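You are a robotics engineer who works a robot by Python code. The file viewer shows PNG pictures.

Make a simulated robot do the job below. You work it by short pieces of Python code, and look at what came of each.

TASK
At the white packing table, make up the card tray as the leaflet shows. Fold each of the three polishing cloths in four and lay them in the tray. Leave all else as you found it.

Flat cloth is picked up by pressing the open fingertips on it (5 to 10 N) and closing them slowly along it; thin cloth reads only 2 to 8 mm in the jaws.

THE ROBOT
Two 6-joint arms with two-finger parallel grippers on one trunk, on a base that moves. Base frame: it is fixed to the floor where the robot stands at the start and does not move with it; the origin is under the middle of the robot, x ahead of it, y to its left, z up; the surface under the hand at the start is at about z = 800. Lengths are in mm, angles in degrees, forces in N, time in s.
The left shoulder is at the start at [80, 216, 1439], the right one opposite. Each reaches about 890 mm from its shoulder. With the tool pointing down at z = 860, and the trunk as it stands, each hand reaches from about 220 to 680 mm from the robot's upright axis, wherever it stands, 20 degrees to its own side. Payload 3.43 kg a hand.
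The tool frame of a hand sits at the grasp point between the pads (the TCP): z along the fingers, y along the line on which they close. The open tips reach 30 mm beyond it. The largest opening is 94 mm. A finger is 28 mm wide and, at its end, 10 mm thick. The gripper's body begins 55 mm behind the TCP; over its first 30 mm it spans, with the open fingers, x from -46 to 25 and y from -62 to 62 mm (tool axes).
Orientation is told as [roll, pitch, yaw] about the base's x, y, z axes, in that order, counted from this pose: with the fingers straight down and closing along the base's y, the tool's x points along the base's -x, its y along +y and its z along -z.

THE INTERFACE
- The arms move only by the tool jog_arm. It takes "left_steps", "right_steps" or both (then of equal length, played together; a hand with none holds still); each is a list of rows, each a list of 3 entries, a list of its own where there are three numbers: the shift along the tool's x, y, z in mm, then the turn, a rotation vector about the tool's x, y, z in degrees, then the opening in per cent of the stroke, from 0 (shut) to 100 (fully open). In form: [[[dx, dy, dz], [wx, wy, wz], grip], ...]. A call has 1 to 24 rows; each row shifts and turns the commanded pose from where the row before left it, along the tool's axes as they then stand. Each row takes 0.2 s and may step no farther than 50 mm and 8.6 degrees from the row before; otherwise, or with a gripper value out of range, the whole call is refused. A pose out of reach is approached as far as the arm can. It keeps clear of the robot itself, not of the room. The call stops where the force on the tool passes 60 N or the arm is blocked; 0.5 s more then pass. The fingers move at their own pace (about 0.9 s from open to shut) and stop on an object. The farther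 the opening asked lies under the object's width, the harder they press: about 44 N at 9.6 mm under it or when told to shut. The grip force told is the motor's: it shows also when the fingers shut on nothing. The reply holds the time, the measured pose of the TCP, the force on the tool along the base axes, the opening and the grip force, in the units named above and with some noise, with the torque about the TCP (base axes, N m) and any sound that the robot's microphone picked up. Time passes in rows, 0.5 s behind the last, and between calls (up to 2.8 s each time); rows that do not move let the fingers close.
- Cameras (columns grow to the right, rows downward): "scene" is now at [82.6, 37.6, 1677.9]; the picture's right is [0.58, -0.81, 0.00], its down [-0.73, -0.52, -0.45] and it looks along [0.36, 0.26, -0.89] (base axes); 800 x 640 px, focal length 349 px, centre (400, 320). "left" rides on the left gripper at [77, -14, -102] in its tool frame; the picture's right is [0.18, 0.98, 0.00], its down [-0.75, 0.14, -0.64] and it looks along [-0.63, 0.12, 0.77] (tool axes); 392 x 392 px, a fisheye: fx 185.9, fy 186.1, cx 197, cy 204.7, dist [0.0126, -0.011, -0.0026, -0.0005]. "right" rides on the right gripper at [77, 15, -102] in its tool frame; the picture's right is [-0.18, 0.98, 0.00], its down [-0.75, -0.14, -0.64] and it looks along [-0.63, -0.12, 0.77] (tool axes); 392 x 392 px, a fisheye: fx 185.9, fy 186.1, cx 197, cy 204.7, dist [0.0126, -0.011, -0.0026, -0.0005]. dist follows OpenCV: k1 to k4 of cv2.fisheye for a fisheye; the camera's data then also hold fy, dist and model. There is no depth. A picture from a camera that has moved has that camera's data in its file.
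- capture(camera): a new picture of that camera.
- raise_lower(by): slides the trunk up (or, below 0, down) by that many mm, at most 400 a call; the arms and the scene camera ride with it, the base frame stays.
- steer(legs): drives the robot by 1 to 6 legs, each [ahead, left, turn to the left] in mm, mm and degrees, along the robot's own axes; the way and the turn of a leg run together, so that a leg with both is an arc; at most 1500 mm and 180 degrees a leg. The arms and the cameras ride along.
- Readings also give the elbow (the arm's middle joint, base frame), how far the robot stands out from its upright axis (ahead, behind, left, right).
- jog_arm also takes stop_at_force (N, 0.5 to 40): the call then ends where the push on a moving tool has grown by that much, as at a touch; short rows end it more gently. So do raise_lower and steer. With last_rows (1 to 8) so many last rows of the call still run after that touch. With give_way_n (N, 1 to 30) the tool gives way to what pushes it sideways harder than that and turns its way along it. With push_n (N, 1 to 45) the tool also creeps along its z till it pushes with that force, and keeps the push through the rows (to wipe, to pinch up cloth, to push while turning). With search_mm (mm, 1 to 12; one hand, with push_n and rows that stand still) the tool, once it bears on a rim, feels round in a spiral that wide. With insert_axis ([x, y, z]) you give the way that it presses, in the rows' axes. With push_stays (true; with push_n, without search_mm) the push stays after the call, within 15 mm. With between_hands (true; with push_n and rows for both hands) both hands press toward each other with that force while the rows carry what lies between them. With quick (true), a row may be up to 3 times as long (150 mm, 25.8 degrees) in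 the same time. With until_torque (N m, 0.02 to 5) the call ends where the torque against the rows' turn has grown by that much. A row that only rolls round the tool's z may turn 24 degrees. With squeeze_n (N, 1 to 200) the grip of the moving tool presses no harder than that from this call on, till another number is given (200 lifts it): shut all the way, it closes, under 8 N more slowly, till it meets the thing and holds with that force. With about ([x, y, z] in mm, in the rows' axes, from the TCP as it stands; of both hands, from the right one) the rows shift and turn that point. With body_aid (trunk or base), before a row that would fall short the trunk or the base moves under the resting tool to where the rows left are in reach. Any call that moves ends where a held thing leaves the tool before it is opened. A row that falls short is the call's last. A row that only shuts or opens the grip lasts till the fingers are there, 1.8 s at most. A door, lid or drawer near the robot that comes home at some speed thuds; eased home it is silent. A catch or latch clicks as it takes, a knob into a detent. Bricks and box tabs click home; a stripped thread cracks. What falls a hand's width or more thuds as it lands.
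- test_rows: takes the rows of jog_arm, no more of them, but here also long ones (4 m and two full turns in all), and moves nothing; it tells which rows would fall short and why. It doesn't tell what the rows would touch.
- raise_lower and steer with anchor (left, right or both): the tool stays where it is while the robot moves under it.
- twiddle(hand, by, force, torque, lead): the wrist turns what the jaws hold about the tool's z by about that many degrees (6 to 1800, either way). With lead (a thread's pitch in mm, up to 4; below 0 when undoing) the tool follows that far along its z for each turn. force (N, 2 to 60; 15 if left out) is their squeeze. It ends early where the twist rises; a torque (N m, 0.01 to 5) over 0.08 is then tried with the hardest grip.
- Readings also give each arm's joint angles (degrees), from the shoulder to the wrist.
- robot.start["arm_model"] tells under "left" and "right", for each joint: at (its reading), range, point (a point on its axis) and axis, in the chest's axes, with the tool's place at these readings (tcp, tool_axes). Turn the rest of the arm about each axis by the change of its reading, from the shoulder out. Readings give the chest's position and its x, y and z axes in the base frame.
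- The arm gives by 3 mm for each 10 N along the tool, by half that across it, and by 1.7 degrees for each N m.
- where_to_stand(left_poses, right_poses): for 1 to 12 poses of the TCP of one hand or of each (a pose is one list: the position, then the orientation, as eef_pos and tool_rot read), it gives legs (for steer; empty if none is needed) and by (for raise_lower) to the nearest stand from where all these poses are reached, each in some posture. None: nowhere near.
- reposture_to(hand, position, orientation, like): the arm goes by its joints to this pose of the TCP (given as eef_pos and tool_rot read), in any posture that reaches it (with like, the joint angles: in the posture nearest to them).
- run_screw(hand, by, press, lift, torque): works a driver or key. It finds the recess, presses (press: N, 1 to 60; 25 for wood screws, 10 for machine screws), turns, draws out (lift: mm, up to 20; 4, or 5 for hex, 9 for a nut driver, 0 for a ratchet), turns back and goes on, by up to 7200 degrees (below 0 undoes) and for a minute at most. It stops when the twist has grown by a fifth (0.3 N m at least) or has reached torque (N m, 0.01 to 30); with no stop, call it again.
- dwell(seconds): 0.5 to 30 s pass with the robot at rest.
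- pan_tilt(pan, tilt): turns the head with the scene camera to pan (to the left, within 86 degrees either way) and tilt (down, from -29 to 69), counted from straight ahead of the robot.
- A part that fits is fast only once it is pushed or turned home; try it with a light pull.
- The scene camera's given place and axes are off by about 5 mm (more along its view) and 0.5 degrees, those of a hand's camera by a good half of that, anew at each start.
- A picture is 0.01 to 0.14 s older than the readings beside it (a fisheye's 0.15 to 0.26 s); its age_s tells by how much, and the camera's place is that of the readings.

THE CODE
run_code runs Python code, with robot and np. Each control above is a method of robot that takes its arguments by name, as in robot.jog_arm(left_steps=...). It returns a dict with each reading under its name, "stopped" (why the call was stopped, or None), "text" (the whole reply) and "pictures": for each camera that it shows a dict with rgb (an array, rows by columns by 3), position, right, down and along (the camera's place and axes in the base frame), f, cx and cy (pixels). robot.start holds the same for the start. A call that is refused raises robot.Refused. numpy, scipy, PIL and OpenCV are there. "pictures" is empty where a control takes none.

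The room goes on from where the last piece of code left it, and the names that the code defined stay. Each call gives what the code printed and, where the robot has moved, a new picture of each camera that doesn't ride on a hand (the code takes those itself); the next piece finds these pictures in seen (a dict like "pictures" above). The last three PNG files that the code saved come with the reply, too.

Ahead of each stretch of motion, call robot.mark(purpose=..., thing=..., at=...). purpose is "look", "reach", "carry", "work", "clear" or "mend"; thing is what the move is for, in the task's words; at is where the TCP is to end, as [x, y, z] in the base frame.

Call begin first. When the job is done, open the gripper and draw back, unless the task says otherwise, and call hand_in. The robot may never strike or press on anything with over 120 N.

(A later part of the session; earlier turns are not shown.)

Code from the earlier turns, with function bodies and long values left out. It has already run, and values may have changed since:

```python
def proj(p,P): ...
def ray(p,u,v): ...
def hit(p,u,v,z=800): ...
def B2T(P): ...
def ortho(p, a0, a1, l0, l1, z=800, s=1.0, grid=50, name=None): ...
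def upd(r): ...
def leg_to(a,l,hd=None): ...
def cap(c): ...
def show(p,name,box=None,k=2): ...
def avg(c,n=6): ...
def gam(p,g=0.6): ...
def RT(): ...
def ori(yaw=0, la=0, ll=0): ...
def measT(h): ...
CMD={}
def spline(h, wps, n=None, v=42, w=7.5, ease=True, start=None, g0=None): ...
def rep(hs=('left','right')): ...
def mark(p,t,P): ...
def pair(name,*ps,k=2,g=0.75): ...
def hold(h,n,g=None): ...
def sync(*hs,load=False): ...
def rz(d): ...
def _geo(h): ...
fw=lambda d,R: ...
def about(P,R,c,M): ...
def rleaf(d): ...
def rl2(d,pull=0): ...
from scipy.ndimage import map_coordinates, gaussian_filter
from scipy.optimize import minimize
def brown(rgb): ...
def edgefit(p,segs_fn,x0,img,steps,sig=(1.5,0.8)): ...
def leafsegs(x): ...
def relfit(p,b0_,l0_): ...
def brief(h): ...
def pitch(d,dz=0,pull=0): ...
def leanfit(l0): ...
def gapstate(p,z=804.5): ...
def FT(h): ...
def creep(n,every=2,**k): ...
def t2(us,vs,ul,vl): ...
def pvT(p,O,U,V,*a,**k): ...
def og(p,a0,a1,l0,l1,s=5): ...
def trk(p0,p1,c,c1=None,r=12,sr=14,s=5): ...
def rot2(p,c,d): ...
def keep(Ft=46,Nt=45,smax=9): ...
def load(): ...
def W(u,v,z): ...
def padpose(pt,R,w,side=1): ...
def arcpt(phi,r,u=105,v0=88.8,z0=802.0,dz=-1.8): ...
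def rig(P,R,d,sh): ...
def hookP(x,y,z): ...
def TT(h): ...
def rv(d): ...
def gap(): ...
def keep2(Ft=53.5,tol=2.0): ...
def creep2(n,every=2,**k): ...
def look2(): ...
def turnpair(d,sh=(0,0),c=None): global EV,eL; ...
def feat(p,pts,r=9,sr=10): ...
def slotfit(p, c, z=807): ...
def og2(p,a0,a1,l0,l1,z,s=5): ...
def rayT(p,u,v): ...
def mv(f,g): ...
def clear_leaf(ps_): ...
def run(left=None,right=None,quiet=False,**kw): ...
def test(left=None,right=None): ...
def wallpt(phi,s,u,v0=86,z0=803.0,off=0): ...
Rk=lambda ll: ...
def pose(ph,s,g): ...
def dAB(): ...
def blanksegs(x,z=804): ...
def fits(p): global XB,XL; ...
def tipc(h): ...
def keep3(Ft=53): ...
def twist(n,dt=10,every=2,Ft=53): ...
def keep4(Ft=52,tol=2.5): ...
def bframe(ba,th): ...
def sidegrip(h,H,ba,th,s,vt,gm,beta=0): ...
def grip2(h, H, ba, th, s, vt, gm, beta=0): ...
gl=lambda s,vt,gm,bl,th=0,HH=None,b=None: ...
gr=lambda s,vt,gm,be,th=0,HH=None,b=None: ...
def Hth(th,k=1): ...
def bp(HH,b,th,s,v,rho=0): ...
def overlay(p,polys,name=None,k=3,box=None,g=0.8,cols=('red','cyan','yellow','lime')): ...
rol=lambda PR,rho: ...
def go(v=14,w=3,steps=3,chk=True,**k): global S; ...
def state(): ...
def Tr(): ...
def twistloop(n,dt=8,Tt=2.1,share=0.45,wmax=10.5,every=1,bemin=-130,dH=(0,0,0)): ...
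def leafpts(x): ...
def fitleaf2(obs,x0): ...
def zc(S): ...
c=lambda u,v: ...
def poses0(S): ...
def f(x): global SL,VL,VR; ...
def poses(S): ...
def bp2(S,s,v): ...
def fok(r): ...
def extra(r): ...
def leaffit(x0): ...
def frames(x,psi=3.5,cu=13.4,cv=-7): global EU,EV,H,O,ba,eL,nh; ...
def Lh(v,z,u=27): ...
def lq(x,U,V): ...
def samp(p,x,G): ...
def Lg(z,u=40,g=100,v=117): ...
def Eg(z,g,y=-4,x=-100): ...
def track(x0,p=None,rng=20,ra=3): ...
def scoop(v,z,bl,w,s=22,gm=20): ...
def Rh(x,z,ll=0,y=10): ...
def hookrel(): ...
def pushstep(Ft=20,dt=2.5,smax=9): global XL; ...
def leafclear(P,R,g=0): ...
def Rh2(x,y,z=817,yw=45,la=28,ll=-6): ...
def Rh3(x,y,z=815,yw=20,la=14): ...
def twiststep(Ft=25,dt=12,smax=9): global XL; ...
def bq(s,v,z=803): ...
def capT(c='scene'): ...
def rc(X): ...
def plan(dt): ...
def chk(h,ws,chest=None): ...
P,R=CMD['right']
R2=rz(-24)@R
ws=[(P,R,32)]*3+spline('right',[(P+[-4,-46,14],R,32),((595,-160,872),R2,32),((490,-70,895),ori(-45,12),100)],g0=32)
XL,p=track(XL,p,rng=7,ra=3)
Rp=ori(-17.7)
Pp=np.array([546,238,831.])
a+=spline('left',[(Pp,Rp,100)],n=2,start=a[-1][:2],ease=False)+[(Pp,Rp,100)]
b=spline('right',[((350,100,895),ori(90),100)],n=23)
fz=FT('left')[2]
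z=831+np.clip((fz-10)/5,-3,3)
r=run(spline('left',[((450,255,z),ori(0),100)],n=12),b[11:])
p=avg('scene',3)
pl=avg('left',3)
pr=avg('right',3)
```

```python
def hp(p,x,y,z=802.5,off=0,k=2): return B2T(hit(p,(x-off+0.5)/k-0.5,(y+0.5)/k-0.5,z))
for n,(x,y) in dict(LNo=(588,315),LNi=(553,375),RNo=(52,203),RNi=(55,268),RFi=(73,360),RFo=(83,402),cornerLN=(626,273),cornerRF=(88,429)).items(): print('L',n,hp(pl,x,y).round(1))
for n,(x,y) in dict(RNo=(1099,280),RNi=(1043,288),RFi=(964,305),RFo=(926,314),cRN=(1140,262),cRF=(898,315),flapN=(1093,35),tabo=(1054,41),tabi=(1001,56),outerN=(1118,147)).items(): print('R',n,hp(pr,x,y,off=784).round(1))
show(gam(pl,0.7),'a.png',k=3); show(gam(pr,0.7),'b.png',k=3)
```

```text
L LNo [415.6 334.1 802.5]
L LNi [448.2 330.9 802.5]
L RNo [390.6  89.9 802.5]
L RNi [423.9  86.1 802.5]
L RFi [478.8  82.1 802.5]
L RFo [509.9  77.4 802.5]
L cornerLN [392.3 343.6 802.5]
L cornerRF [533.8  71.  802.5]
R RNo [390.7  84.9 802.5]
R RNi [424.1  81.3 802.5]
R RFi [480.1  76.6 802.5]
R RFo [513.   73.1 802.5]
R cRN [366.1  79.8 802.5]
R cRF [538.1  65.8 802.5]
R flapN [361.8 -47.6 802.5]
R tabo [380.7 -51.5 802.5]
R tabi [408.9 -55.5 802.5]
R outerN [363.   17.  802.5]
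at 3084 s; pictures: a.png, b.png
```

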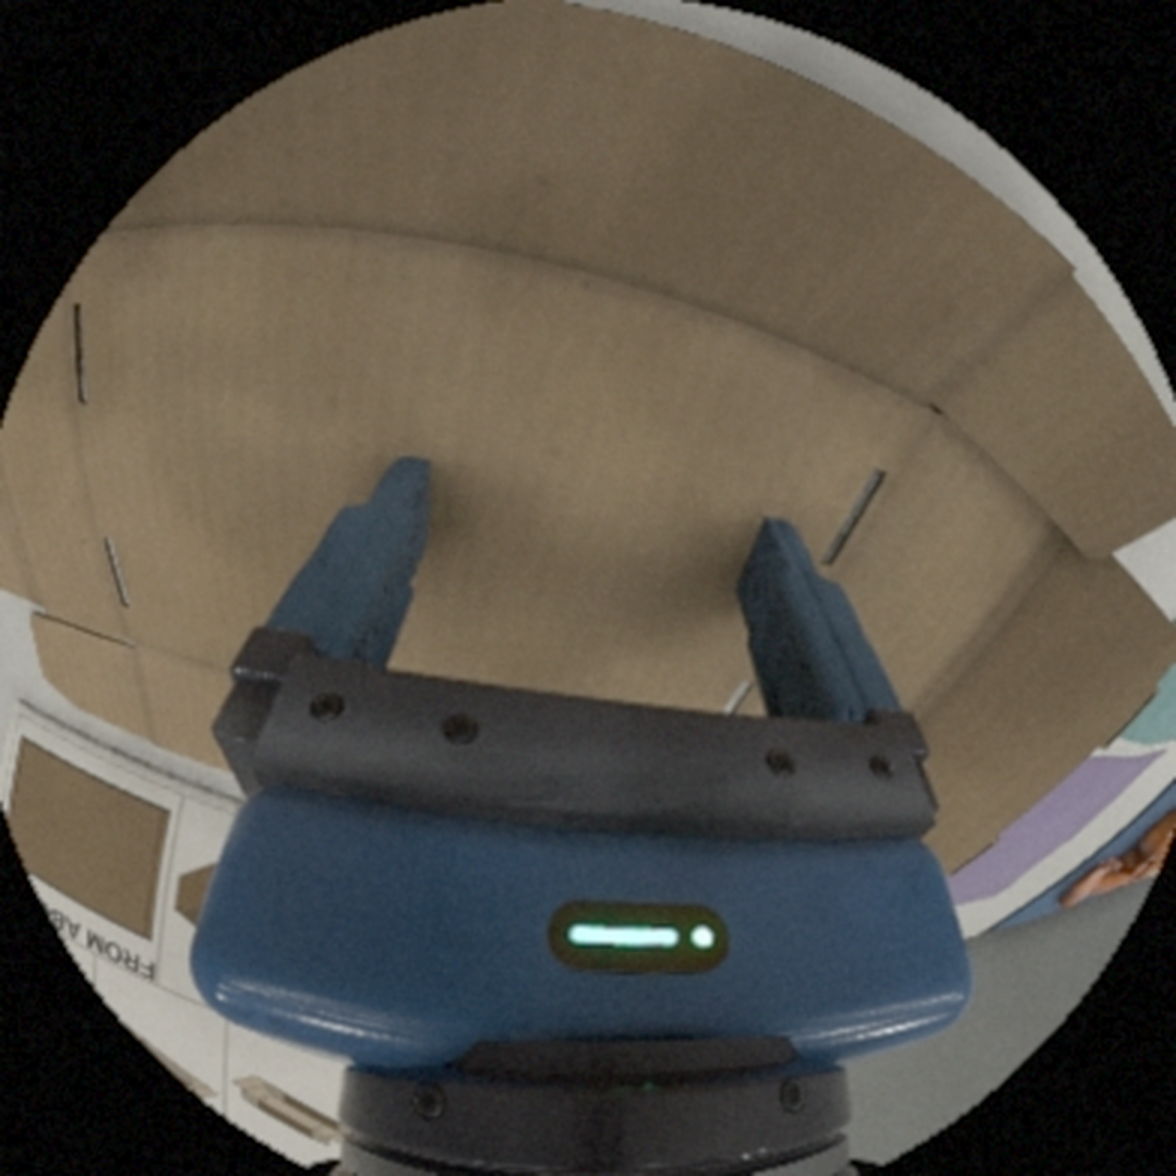

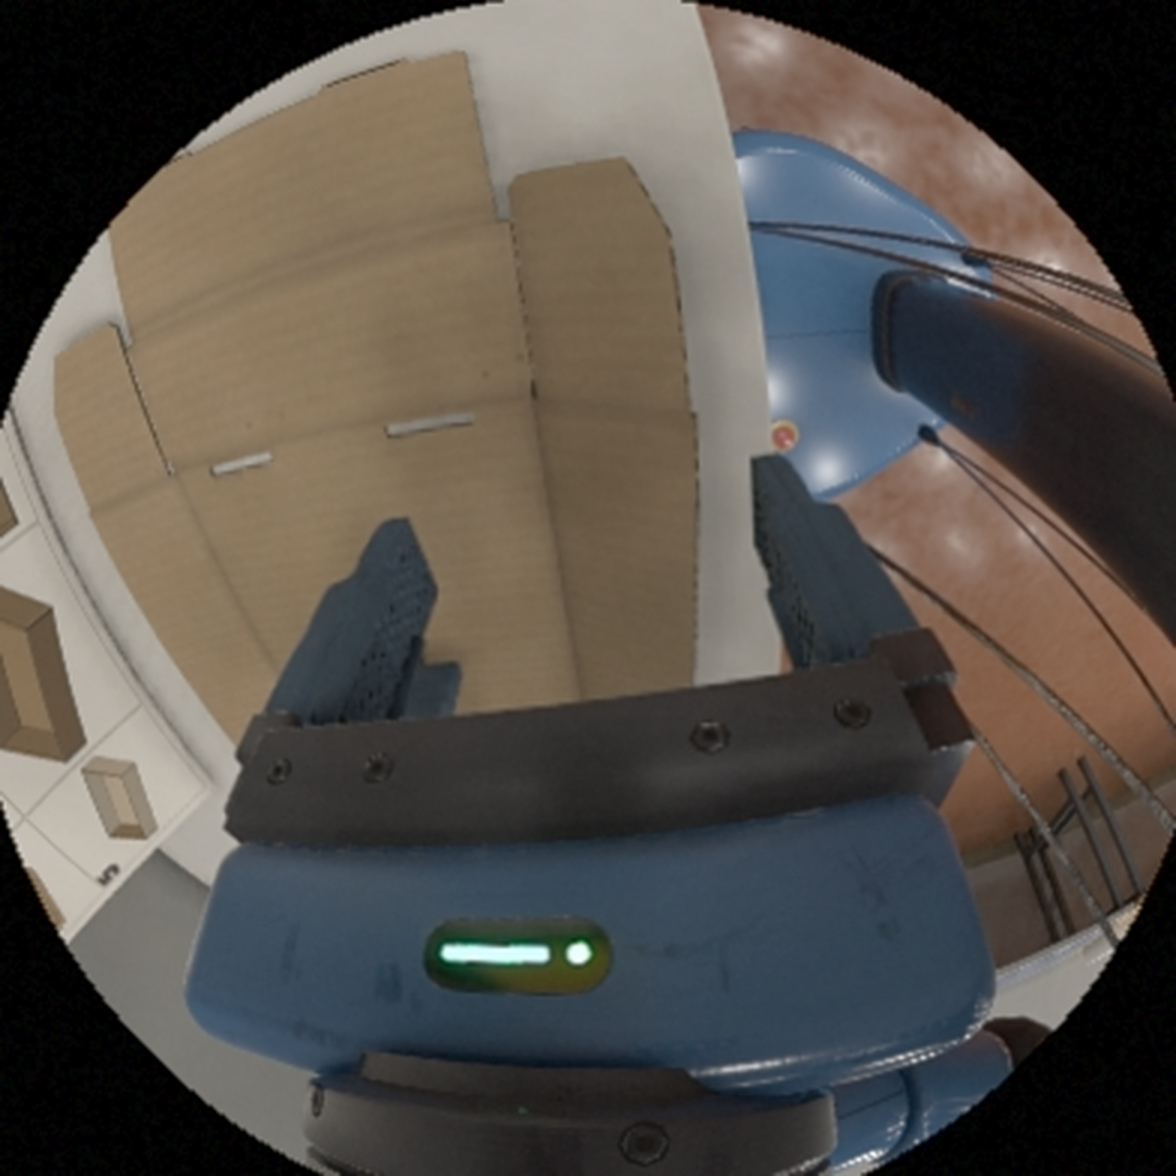

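```python
TC=np.array([464,204.5,0.]); TY=-5.7
def tp(u,v,z): return TC+rz(TY)@np.array([v,u,0.])+[0,0,z]
def tuv(P): d=rz(TY).T@(np.asarray(P,float)-TC); return np.array([d[1],d[0],P[2]])
def tor(yaw=0,lv=0,lu=0): return rz(TY)@ori(yaw,lv,lu)
VC,UC,ZC,WH,EL_=86,132.5,801.7,61.5,80
def wpt(sv,phi,u,s,n=0):
    f=np.radians(phi); return tp(u,sv*(VC+s*np.cos(f)-n*np.sin(f)),ZC+s*np.sin(f)+n*np.cos(f))
def earpt(su,sv,phi,eps,r,s):
    e=np.radians(eps); return wpt(sv,phi,su*(UC-3+r*np.cos(e)),s,r*np.sin(e))
def chain(th):
    a=np.radians(np.cumsum(th)); L=[63,6,60]; return np.vstack([[0,0],np.cumsum(np.c_[np.cos(a),np.sin(a)]*np.array(L)[:,None],0)])
def model(pn,pf,e,tl,tr):
    out=[[tp(-UC,-VC,803),tp(UC,-VC,803),tp(UC,VC,803),tp(-UC,VC,803),tp(-UC,-VC,803)]]
    for sv,ph in((-1,pn),(1,pf)):
        out.append([wpt(sv,ph,-UC+3,0),wpt(sv,ph,-UC+3,WH),wpt(sv,ph,UC-3,WH),wpt(sv,ph,UC-3,0)])
        for su in(-1,1):
            ep=e[(su,sv)]; out.append([earpt(su,sv,ph,ep,*q) for q in((0,60),(60,58),(EL_,45),(EL_,2),(0,2))])
    for su,th in((1,tl),(-1,tr)):
        c=chain(th); w=[86,86,82,82]
        out.append([tp(su*(UC+x),-w_,ZC+z) for (x,z),w_ in zip(c,w)]+[tp(su*(UC+x),w_,ZC+z) for (x,z),w_ in zip(c[::-1],w[::-1])])
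    return out
E={(1,1):88,(1,-1):12,(-1,1):0,(-1,-1):0}
M=model(22,8,E,(0,10,10),(0,0,0))
overlay(pl,M,'a.png',k=2.6,cols=('red','cyan')); overlay(pr,M,'b.png',k=2.6,cols=('red','cyan')); overlay(p,M,'s.png',k=4,box=(270,300,540,480),cols=('red','cyan'))
```

```text
at 3084 s; pictures: a.png, b.png, s.png
```

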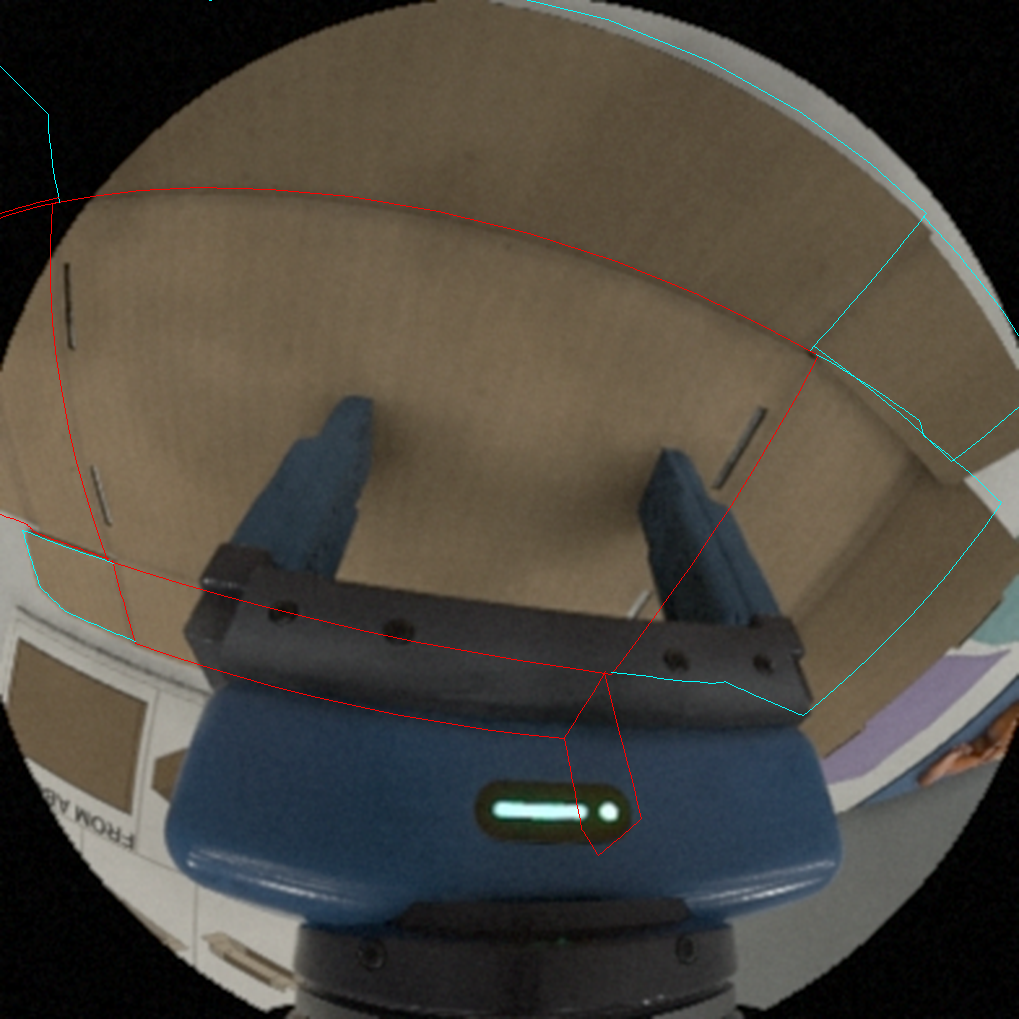

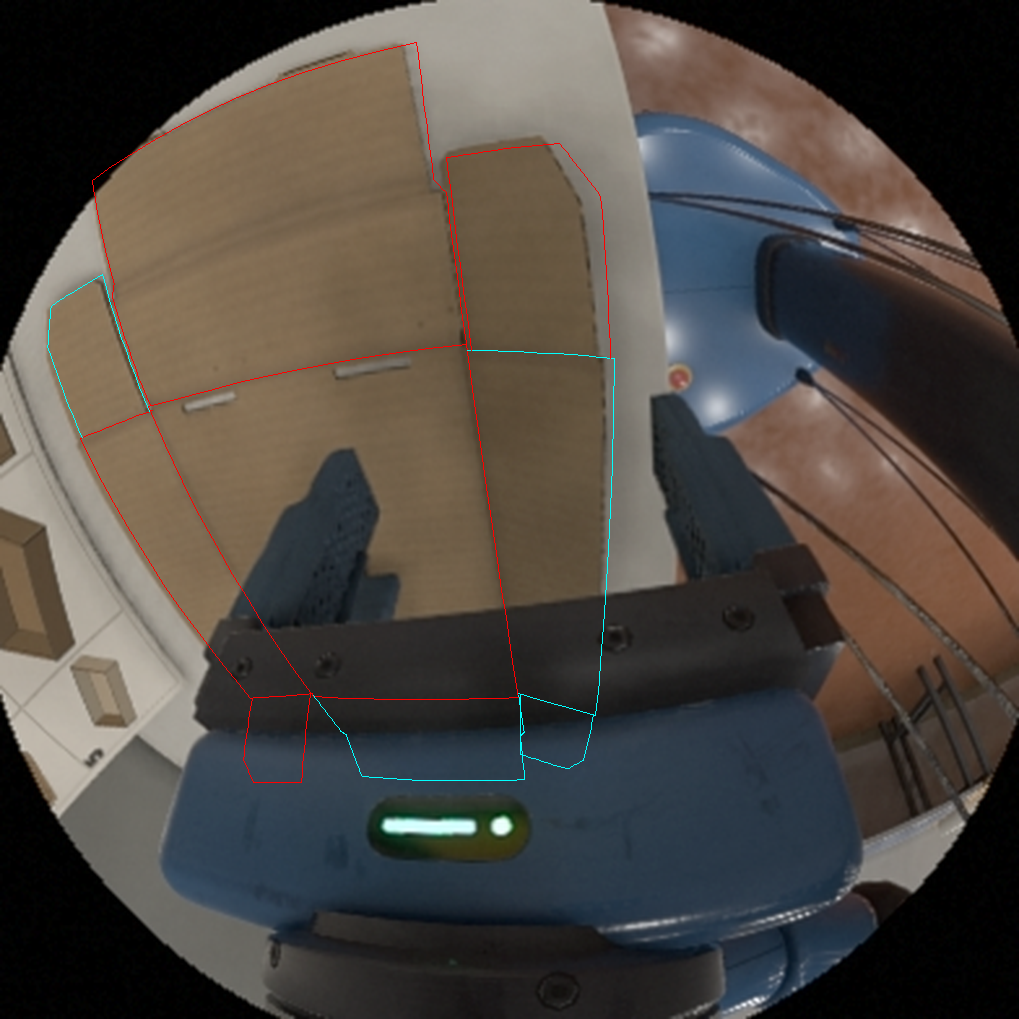

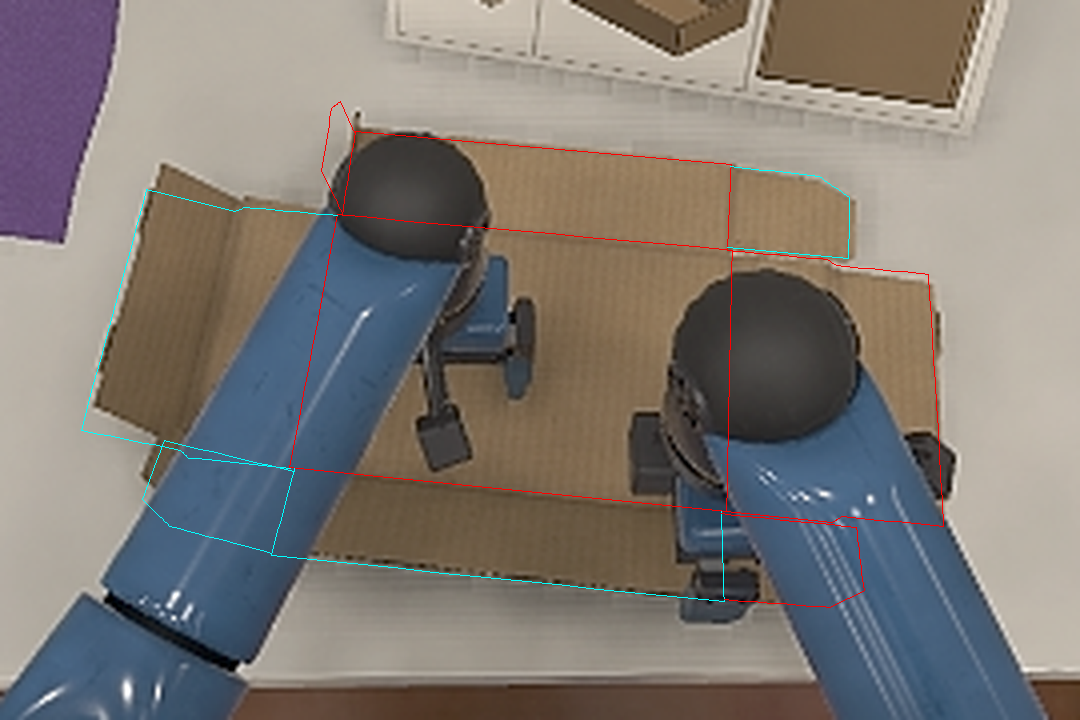

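```python
Rl=tor(0); Rr=tor(90); uR=-85
def nearpose(phi):
    if phi<=88: pt=wpt(-1,phi,uR,WH,-1.4)-[0,0,20]
    else: pt=wpt(-1,phi,uR,41.5,-1.4)
    return padpose(pt,Rr,94,1),Rr,100
P0=nearpose(26)[0]; out=-rz(TY)[:,0]
b=spline('right',[(P0+out*10+[0,0,35],Rr,100),(P0+out*7,Rr,100),(P0+out*1,Rr,100)],n=10)
a=spline('left',[(CMD['left'][0]+[3,0,8],CMD['left'][1],100),(tp(55,14,838),Rl,100),(tp(55,14,827.5),Rl,100)],n=9); a+=[a[-1]]
assert test(a,b)
mark('reach','near long wall of the card tray',P0)
r=run(a,b); assert not r['stopped']
pr=cap('right')
ws=[nearpose(f) for f in (29,34,40,47,54,61,68,75,82,88,93)]
mark('work','raise the near long wall of the card tray',ws[-1][0])
r=run(right=ws); print(brief('left'))
pl=cap('left'); pr2=cap('right'); pair('h.png',pl,pr2); pair('g.png',pr)
```

```text
left P [481.7 260.2 833. ] cmd-meas [ 1.7 -2.4 -5.5] z [ 0. -0. -1.] F [-2.   3.3 14.9] w 93.4 gf 0.7 J [-23.6, 6.1, 0.0, 89.2, 0.0, -95.2, 18.1]
right P [359.  131.3 838.5] cmd-meas [ 1.1 -1.9 -1.1] z [ 0. -0. -1.] F [ 0.1 -1.4 -1. ] w 94.1 gf 0.0 J [-31.0, -12.1, 0.0, 109.4, -0.1, -97.4, -53.6]
right P [415.  125.1 875.1] cmd-meas [ 2.5 -1.4 -1.9] z [-0.01 -0.   -1.  ] F [-3.9 -1.5  0.7] w 94.1 gf 0.2 J [-25.0, -4.1, 0.0, 108.3, 0.0, -104.6, -59.8]
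l P[482.7 259.8 833. ] F[ 0.9  2.1 13.7] T[-0.03 -0.04  0.17]
at 3089 s; pictures: scene, h.png, g.png
```

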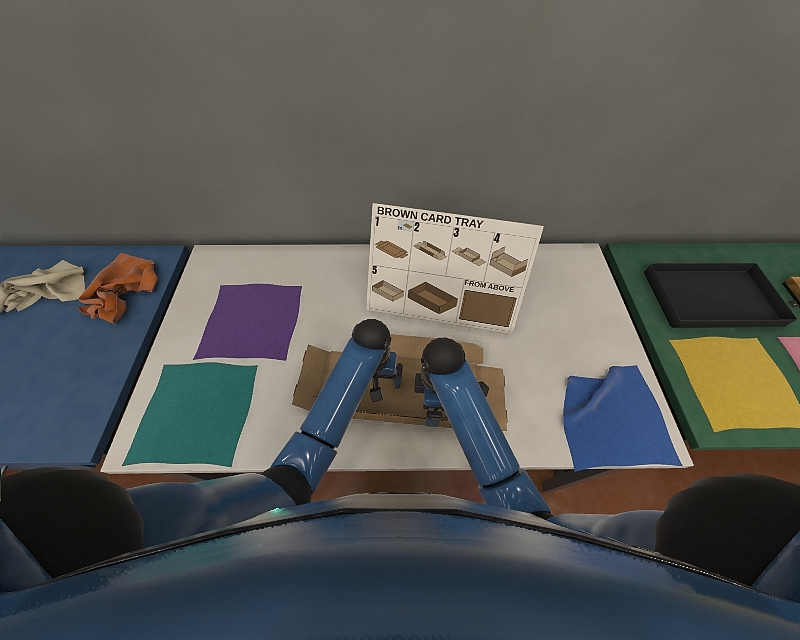

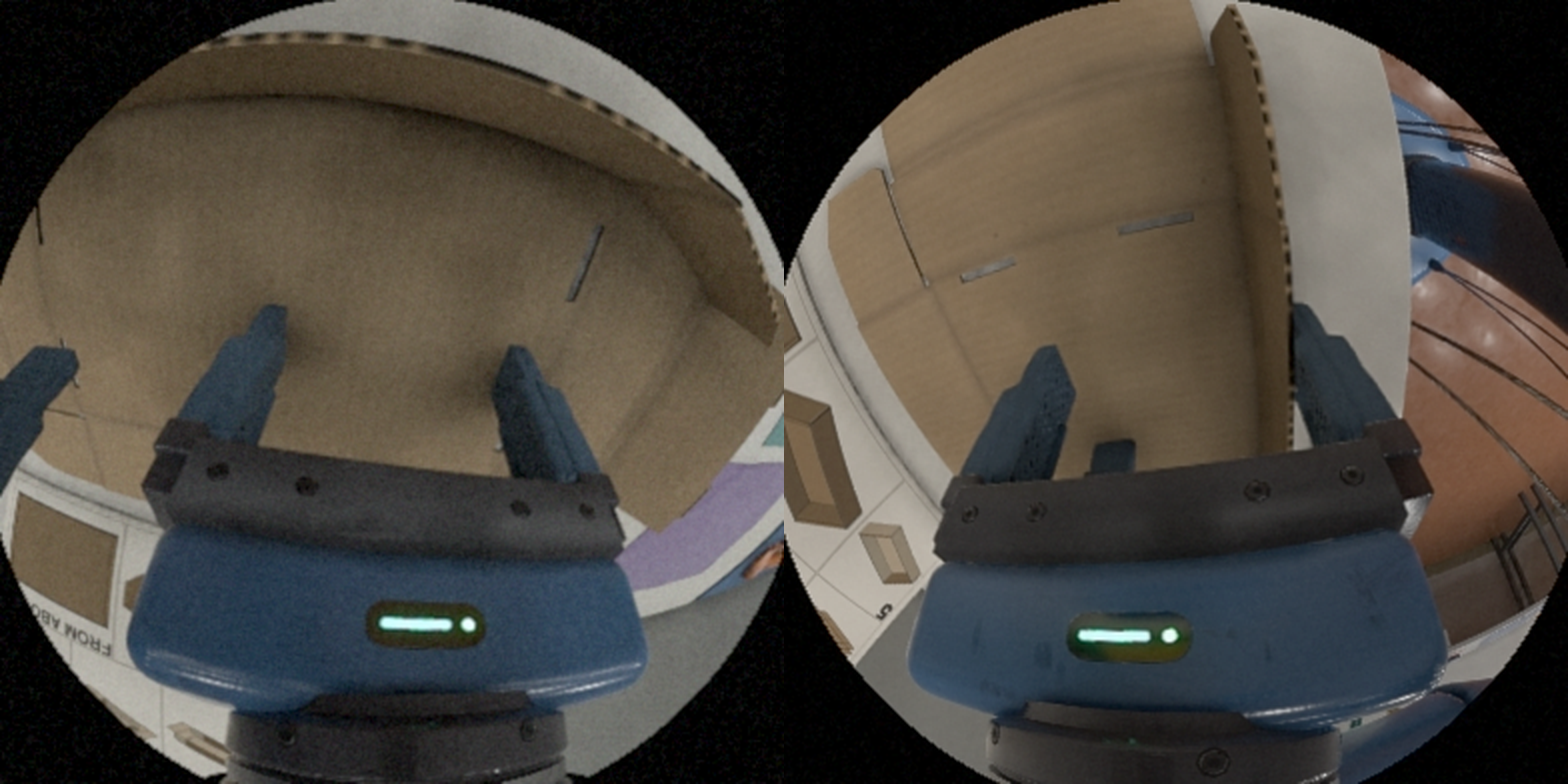

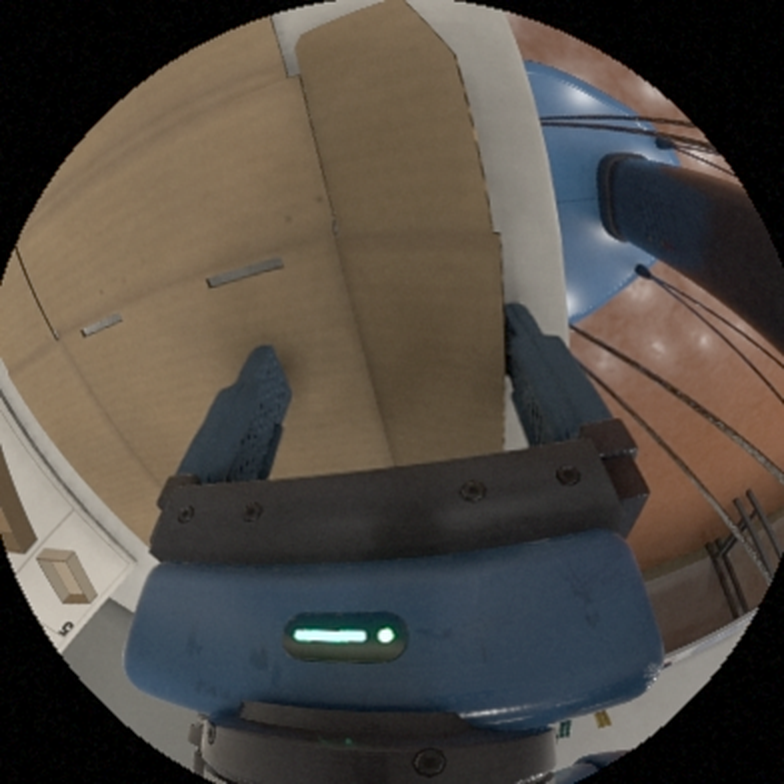

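```python
from scipy.ndimage import median_filter
def slotfit(ps,x0=None,which=((1,1),(1,-1),(-1,1),(-1,-1)),rng=12,ra=5,z=802.3,pr_=True):
    x0=np.array([TC[0],TC[1],TY] if x0 is None else x0,float); Fs=[]
    for p in ps:
        im=p['rgb'].astype(float); s=(im[...,0]-im[...,2])/(im.sum(-1)+30); f=np.clip(median_filter(s,13)-s,0,0.08)+0.001*np.clip(np.abs(median_filter(im.mean(-1),13)-im.mean(-1))-6,0,40)
        Fs.append((p,gaussian_filter(f,2.0),gaussian_filter(f,0.8)))
    uv=np.array([(su*126.3,sv*v) for su,sv in which for v in np.linspace(29,60.5,10)]); on=np.ones(len(uv))
    uv2=np.array([(su*126.3,sv*v) for su,sv in which for v in (22,25,64.5,67)])
    def sc(x,k):
        t=0
        for Q,w in((uv,1),(uv2,-0.8)):
            P=(np.c_[Q[:,1],Q[:,0],0*Q[:,0]]@rz(x[2]).T+[x[0],x[1],z])@RT().T
            for F in Fs:
                q=proj(F[0],P); t+=w*map_coordinates(F[k],[q[:,1],q[:,0]],order=1).sum()
        return -t
    c=[x0+[i,j,k] for i in np.arange(-rng,rng+1,3) for j in np.arange(-rng,rng+1,3) for k in np.arange(-ra,ra+.1,1)]
    x=min(c,key=lambda y:sc(y,1)); s=minimize(lambda y:sc(x+y*[1,1,.4],2),np.zeros(3),method='Nelder-Mead',options=dict(initial_simplex=np.vstack([np.zeros(3),np.eye(3)]),xatol=.05,fatol=1e-4))
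    x=x+s.x*[1,1,.4]
    if pr_: print('slots',x.round(1),round(-s.fun,2))
    return x
x=slotfit([pl,pr2]); slotfit([pr2],which=((-1,1),(-1,-1)))
print(hp(pl,601,227).round(1),hp(pl,570,300).round(1),[hp(pr2,*q,off=784).round(1) for q in((1193,216),(1118,231),(1015,262),(961,279))])
TC[:2]=x[:2]; TY=x[2]
E={(1,1):92,(1,-1):20,(-1,1):0,(-1,-1):3}
M=model(88,8,E,(0,20,20),(0,0,0))
overlay(pl,M,'a.png',k=2.2,cols=('red','cyan')); overlay(pr2,M,'b.png',k=2.2,cols=('red','cyan'))
```

```text
slots [468.3 201.2  -5. ] 2.51
slots [469.6 201.2  -5.3] 1.47
[418.2 333.2 802.5] [451.  329.2 802.5] [array([395.5,  81.4, 802.5]), array([430.5,  78.2, 802.5]), array([485.3,  74. , 802.5]), array([519.8,  69.5, 802.5])]
at 3089 s; pictures: a.png, b.png
```

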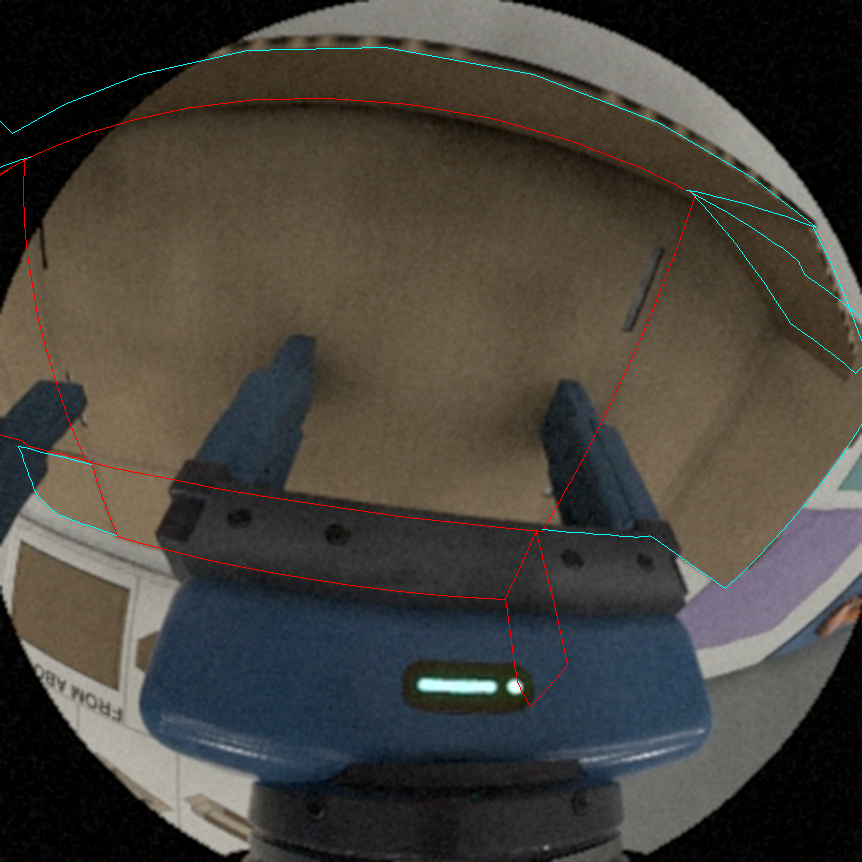

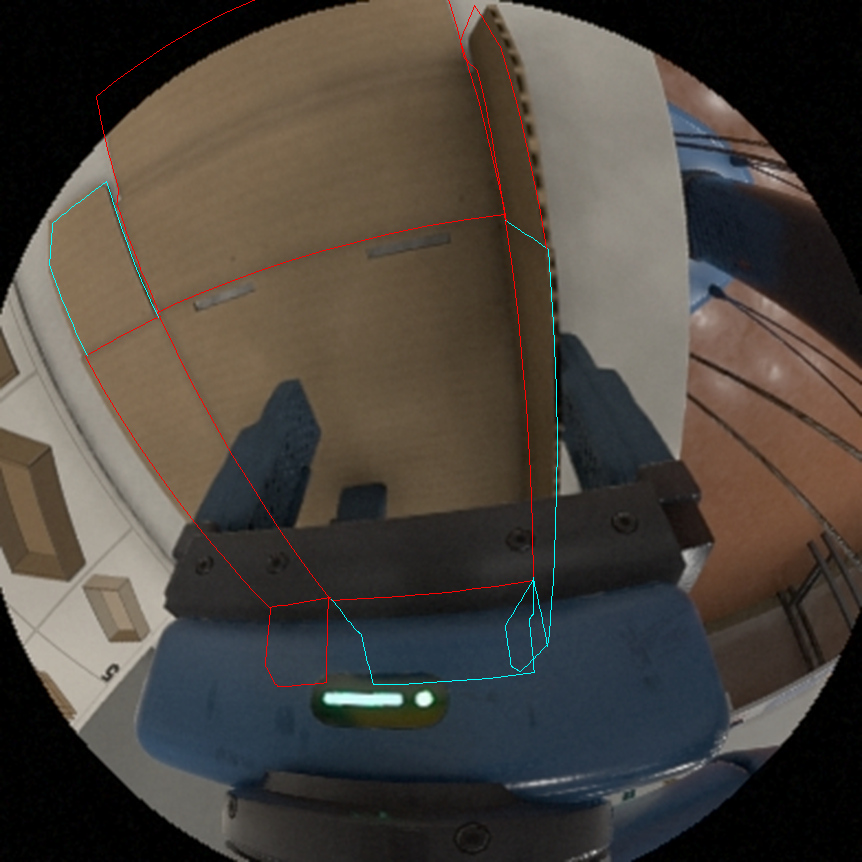

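```python
Rr=tor(90)
Pl=CMD['left'][0].copy(); Pl[2]=823.5
ws=[nearpose(f) for f in (91,92,96,101,106,111,116,121,126)]
mark('work','raise the near long wall of the card tray',nearpose(150)[0])
r=run([(Pl,CMD['left'][1],100)]*len(ws),ws)
pl=cap('left'); pr2=cap('right'); pair('h.png',pl,pr2); x=slotfit([pl,pr2]); print(tuv(measT('right')[0]))
```

```text
left P [485.3 258.6 834.5] cmd-meas [ -1.9  -0.8 -11. ] z [ 0.02  0.   -1.  ] F [ 9.5  2.7 20.9] w 93.8 gf 0.9 J [-23.8, 6.6, 0.0, 88.6, -0.6, -94.5, 18.5]
right P [437.7 119.5 872. ] cmd-meas [ 7.6 -1.6 -5.9] z [-0.03  0.01 -1.  ] F [-14.9  -2.1  13.3] w 94.1 gf 0.6 J [-21.8, -0.2, 0.0, 103.4, 1.1, -105.0, -63.8]
slots [476.6 200.4  -2.3] 2.37
[-84.03066916 -23.48496711 872.        ]
at 3091 s; pictures: scene, h.png
```

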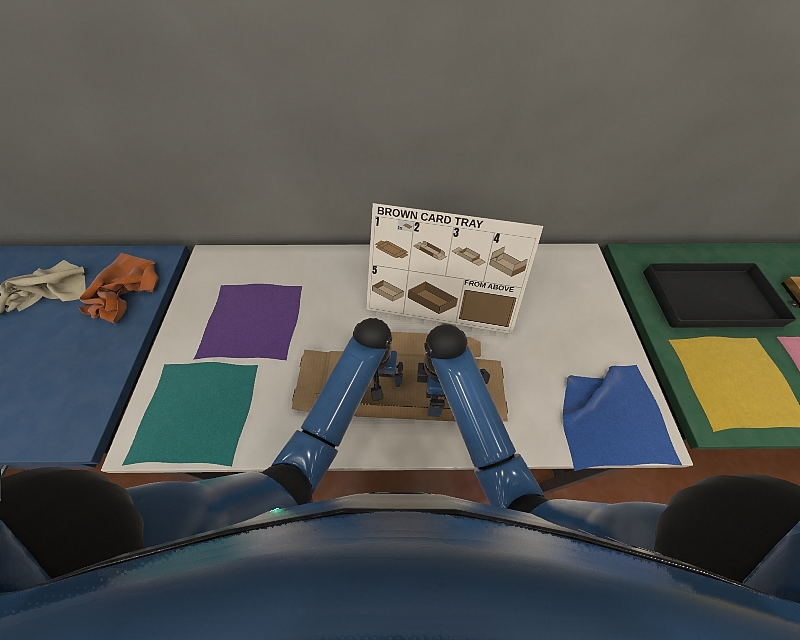

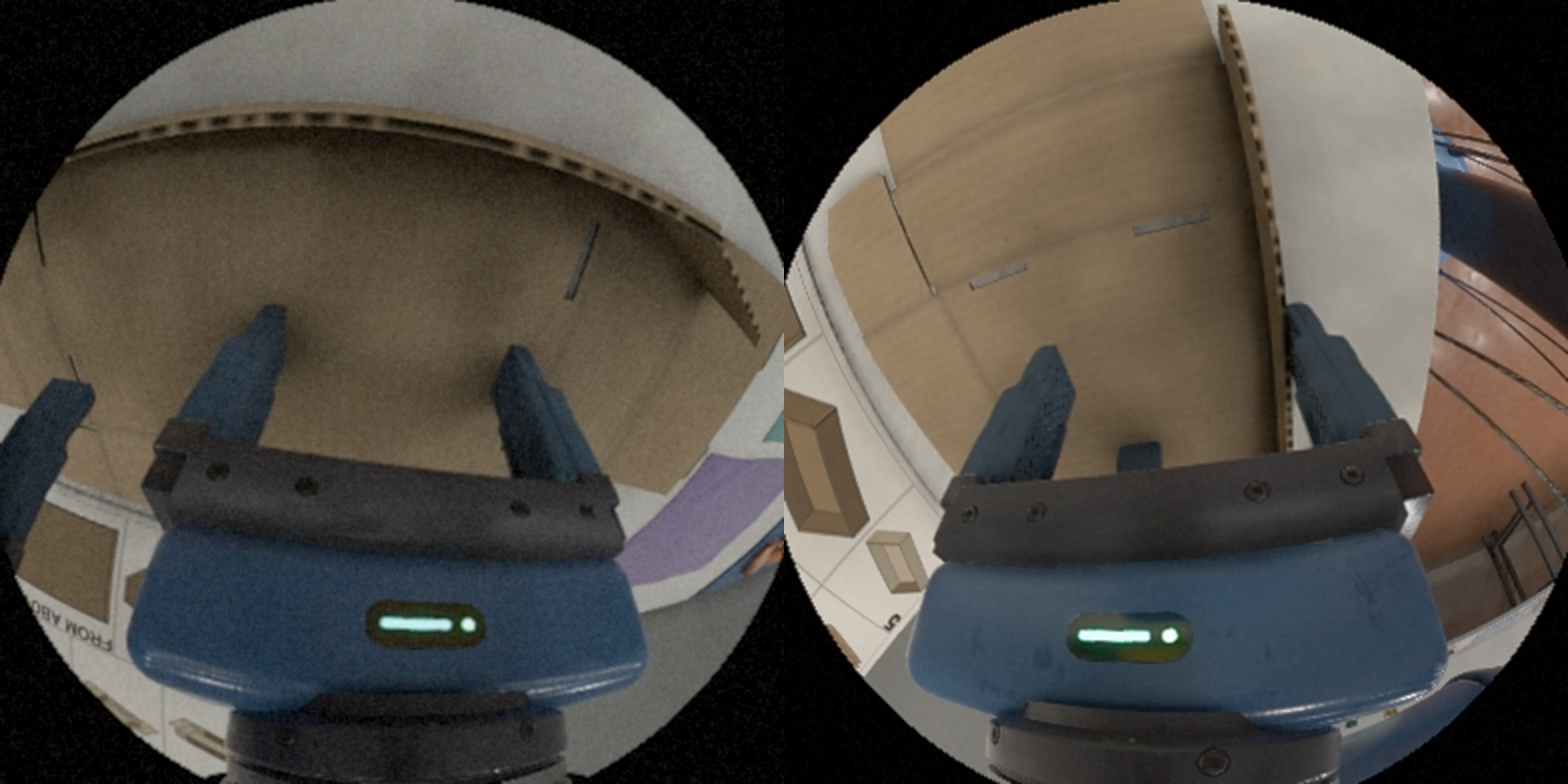

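```python
TC[:2]=x[:2]; TY=x[2]; Rr=tor(90); uR=-80
ws=[nearpose(f) for f in (100,92,84,75,66,57,48,44)]
Pm,Rm=measT('left')
a=hold('left',6)+spline('left',[(Pm+[3,0,5],Rm,100),(tp(54,60,839),tor(0),100),(tp(54,62,823.5),tor(0),100)],n=9)
b=ws+[ws[-1]]*7
mark('mend','near long wall of the card tray',tp(54,62,833))
r=run(a,b); assert not r['stopped']
pl=cap('left'); pr2=cap('right'); pair('h.png',pl,pr2); x=slotfit([pl,pr2])
```

```text
left P [538.9 253.9 832.9] cmd-meas [ 1.8 -2.1 -9.4] z [ 0. -0. -1.] F [-3.8  5.1 21.3] w 93.4 gf 0.1 J [-21.4, 15.5, 0.0, 76.5, 0.0, -92.1, 19.0]
right P [387.6 125.5 854.8] cmd-meas [ 1.6 -1.6 -1.4] z [ 0. -0. -1.] F [ 0.5 -1.6 -1.1] w 94.1 gf 0.1 J [-27.2, -8.3, 0.0, 108.8, -0.1, -100.6, -60.9]
slots [481.7 200.7  -1.3] 2.87
at 3096 s; pictures: scene, h.png
```

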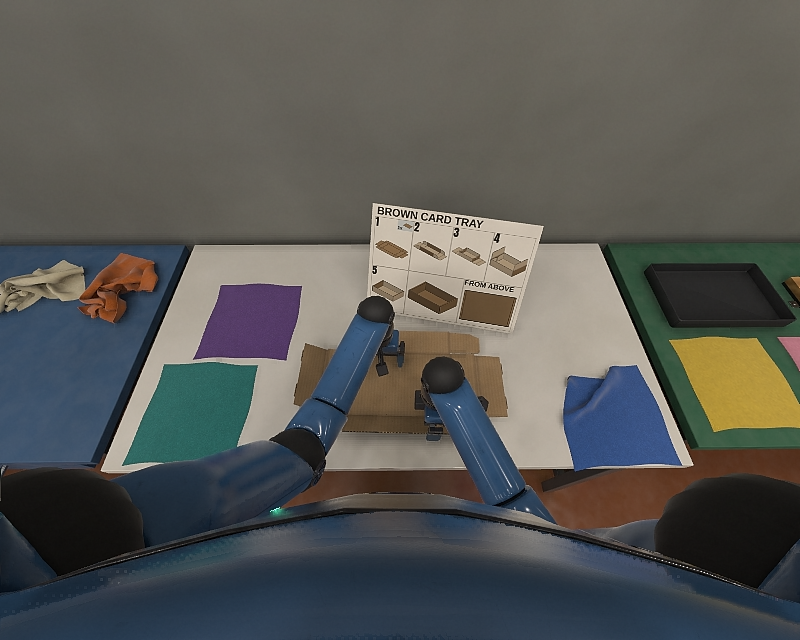

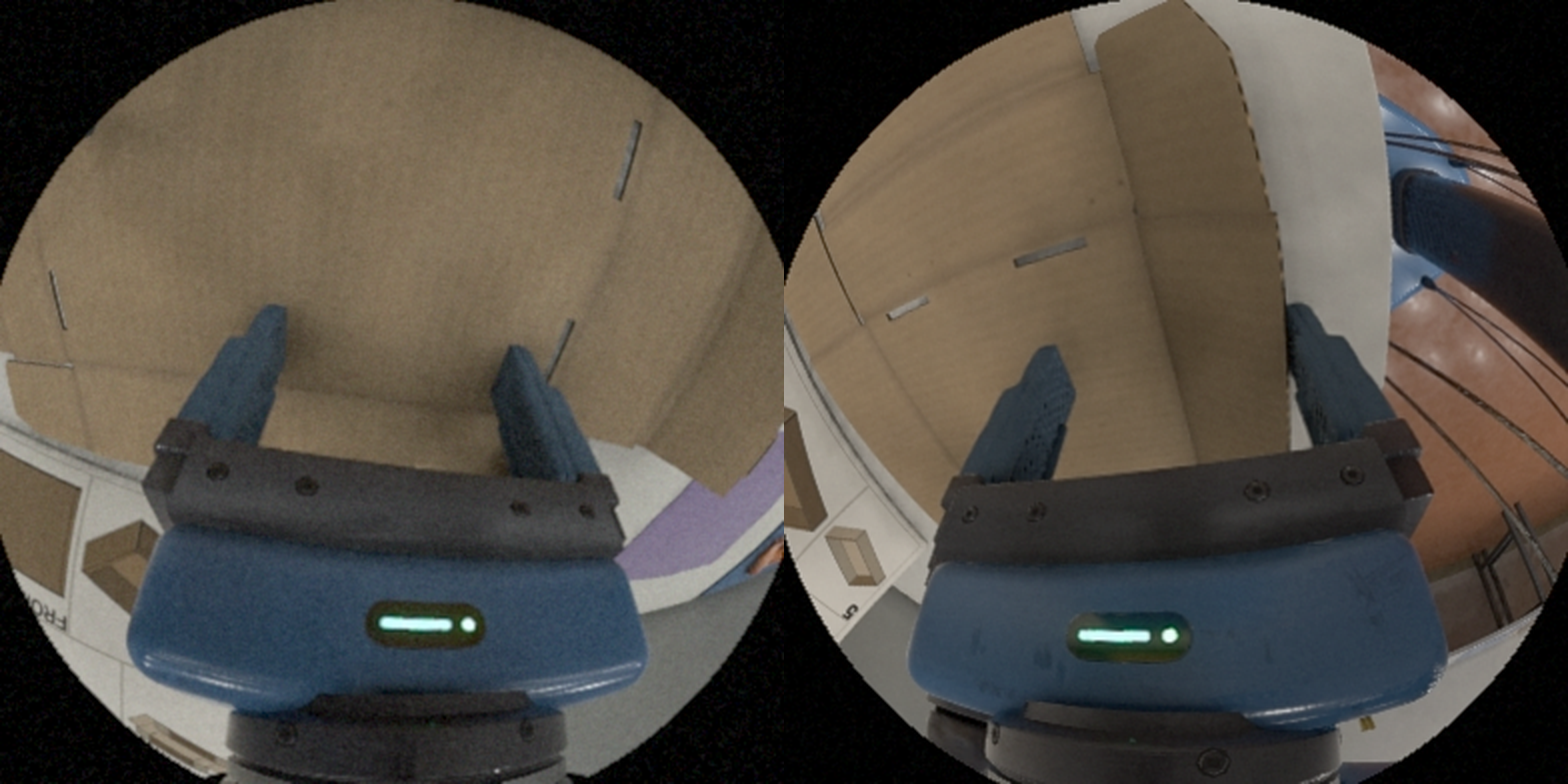

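```python
TC[:2]=x[:2]; TY=x[2]; Rr=tor(90)
def wallang(p,x,y,sv,off=0,k=2,r=WH):
    w=RT().T@ray(p,(x-off+0.5)/k-0.5,(y+0.5)/k-0.5); o=B2T(p['position']); o2=tuv(o); w2=tuv(o+w)-o2
    d=np.array([sv*o2[1]-VC,o2[2]-ZC]); e=np.array([sv*w2[1],w2[2]]); A,B,C=e@e,2*d@e,d@d-r*r; D=B*B-4*A*C
    return [round(float(np.degrees(np.arctan2(*(d+t*e)[::-1]))),1) for t in((-B-np.sqrt(max(D,0)))/2/A,(-B+np.sqrt(max(D,0)))/2/A)]
print('rest',wallang(pr2,1281,280,-1,784))
def nearpose(phi,up=0):
    if phi<=88: pt=wpt(-1,phi,uR,WH,-1.4)-[0,0,19]
    else: pt=wpt(-1,phi,uR,42.5,-1.4)
    return padpose(pt+[0,0,up],Rr,94,1),Rr,100
Pl=CMD['left'][0].copy(); Pl[2]=819
ws=[nearpose(f,np.interp(f,[90,112,135,150],[0,7,7,0])) for f in (41,43,49,56,63,70,77,84,91,97,103,109,115,121,127,133)]
mark('work','raise the near long wall of the card tray',nearpose(155)[0])
r=run([(Pl,CMD['left'][1],100)]*len(ws),ws)
pl=cap('left'); pr2=cap('right'); pair('h.png',pl,pr2); x=slotfit([pl,pr2]); print(tuv(measT('right')[0]))
```

```text
rest [41.3, -17.2]
left P [543.2 253.  835.1] cmd-meas [ -2.5  -1.2 -16.1] z [ 0.02  0.01 -1.  ] F [ 8.6  4.3 27.5] w 93.4 gf 0.1 J [-21.4, 16.2, 0.0, 75.7, -0.7, -91.5, 19.8]
right P [460.6 120.8 876.8] cmd-meas [ 8.2  0.2 -6.1] z [-0.04 -0.   -1.  ] F [-15.6  -7.9  12.1] w 94.1 gf 0.6 J [-20.9, 3.7, 0.0, 99.7, 0.6, -105.6, -68.6]
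slots [491.6 199.1   1.4] 2.72
[-80.3885345  -19.27078729 876.8       ]
at 3099 s; pictures: scene, h.png
```

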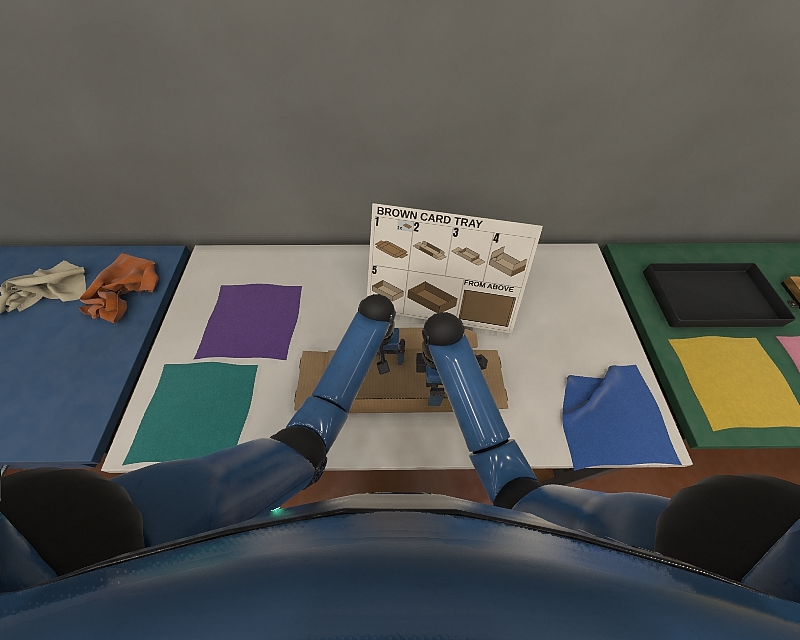

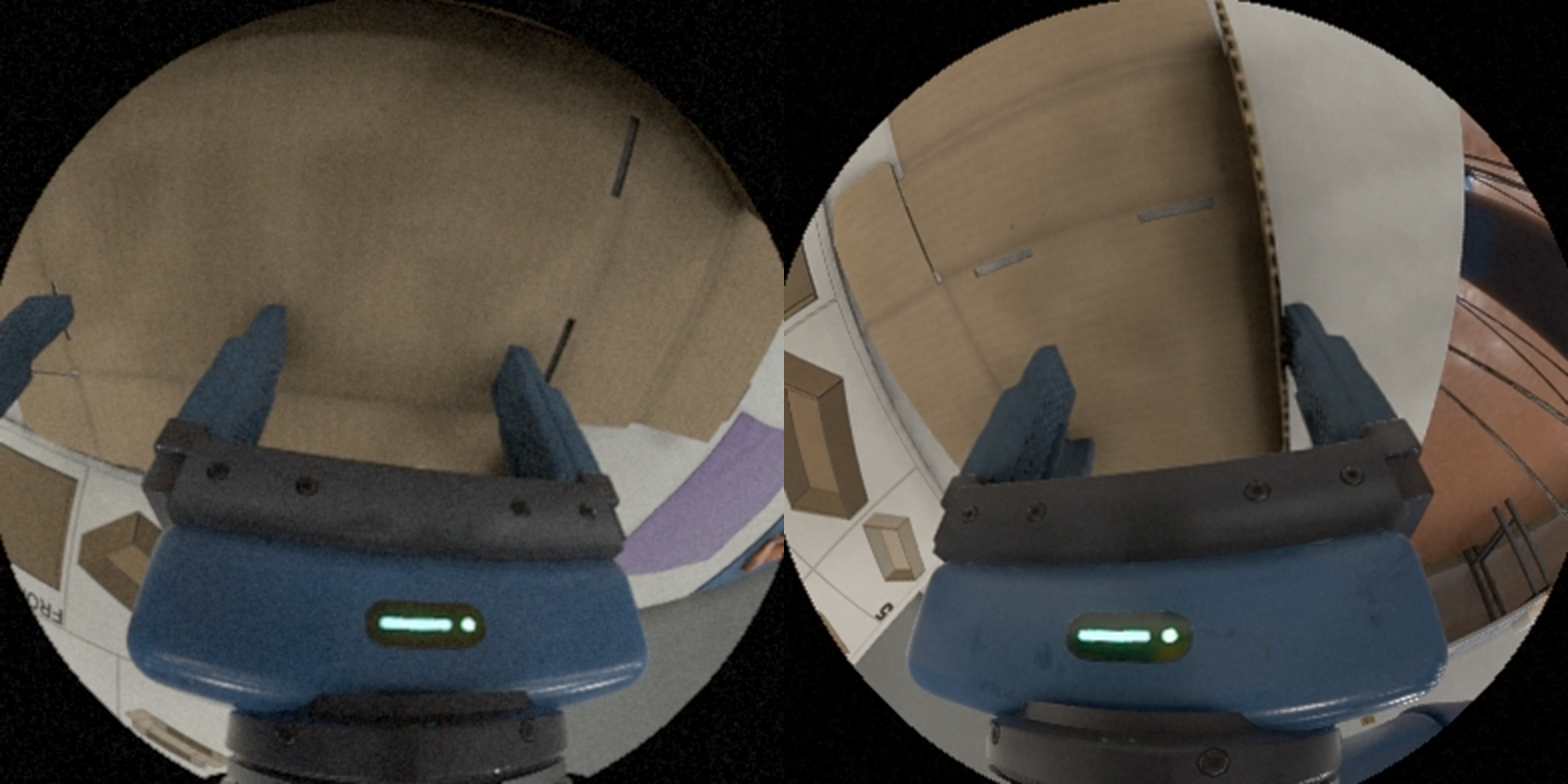

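```python
TC[:2]=x[:2]; TY=x[2]; Rr=tor(90)
P=CMD['right'][0]
ws=spline('right',[(P+[0,2,7],Rr,100),(P+[10,3,13],Rr,100)],n=8,ease=False)
r=run(right=ws); print(brief('left'))
pl=cap('left'); pr2=cap('right'); pair('h.png',pl,pr2); x=slotfit([pl,pr2]); print(tuv(measT('right')[0]))
```

```text
right P [471.5 121.7 882.3] cmd-meas [7.4 2.2 1.4] z [-0.02 -0.01 -1.  ] F [-15.3  -8.8  -5. ] w 94.1 gf 0.0 J [-21.1, 4.8, 0.0, 99.5, -0.3, -105.8, -71.5]
l P[546.8 252.3 835.6] F[13.2  4.7 29.5] T[0.25 0.03 0.21]
slots [498.8 197.5   3.2] 2.74
[-76.88731693 -22.05167691 882.3       ]
at 3101 s; pictures: scene, h.png
```

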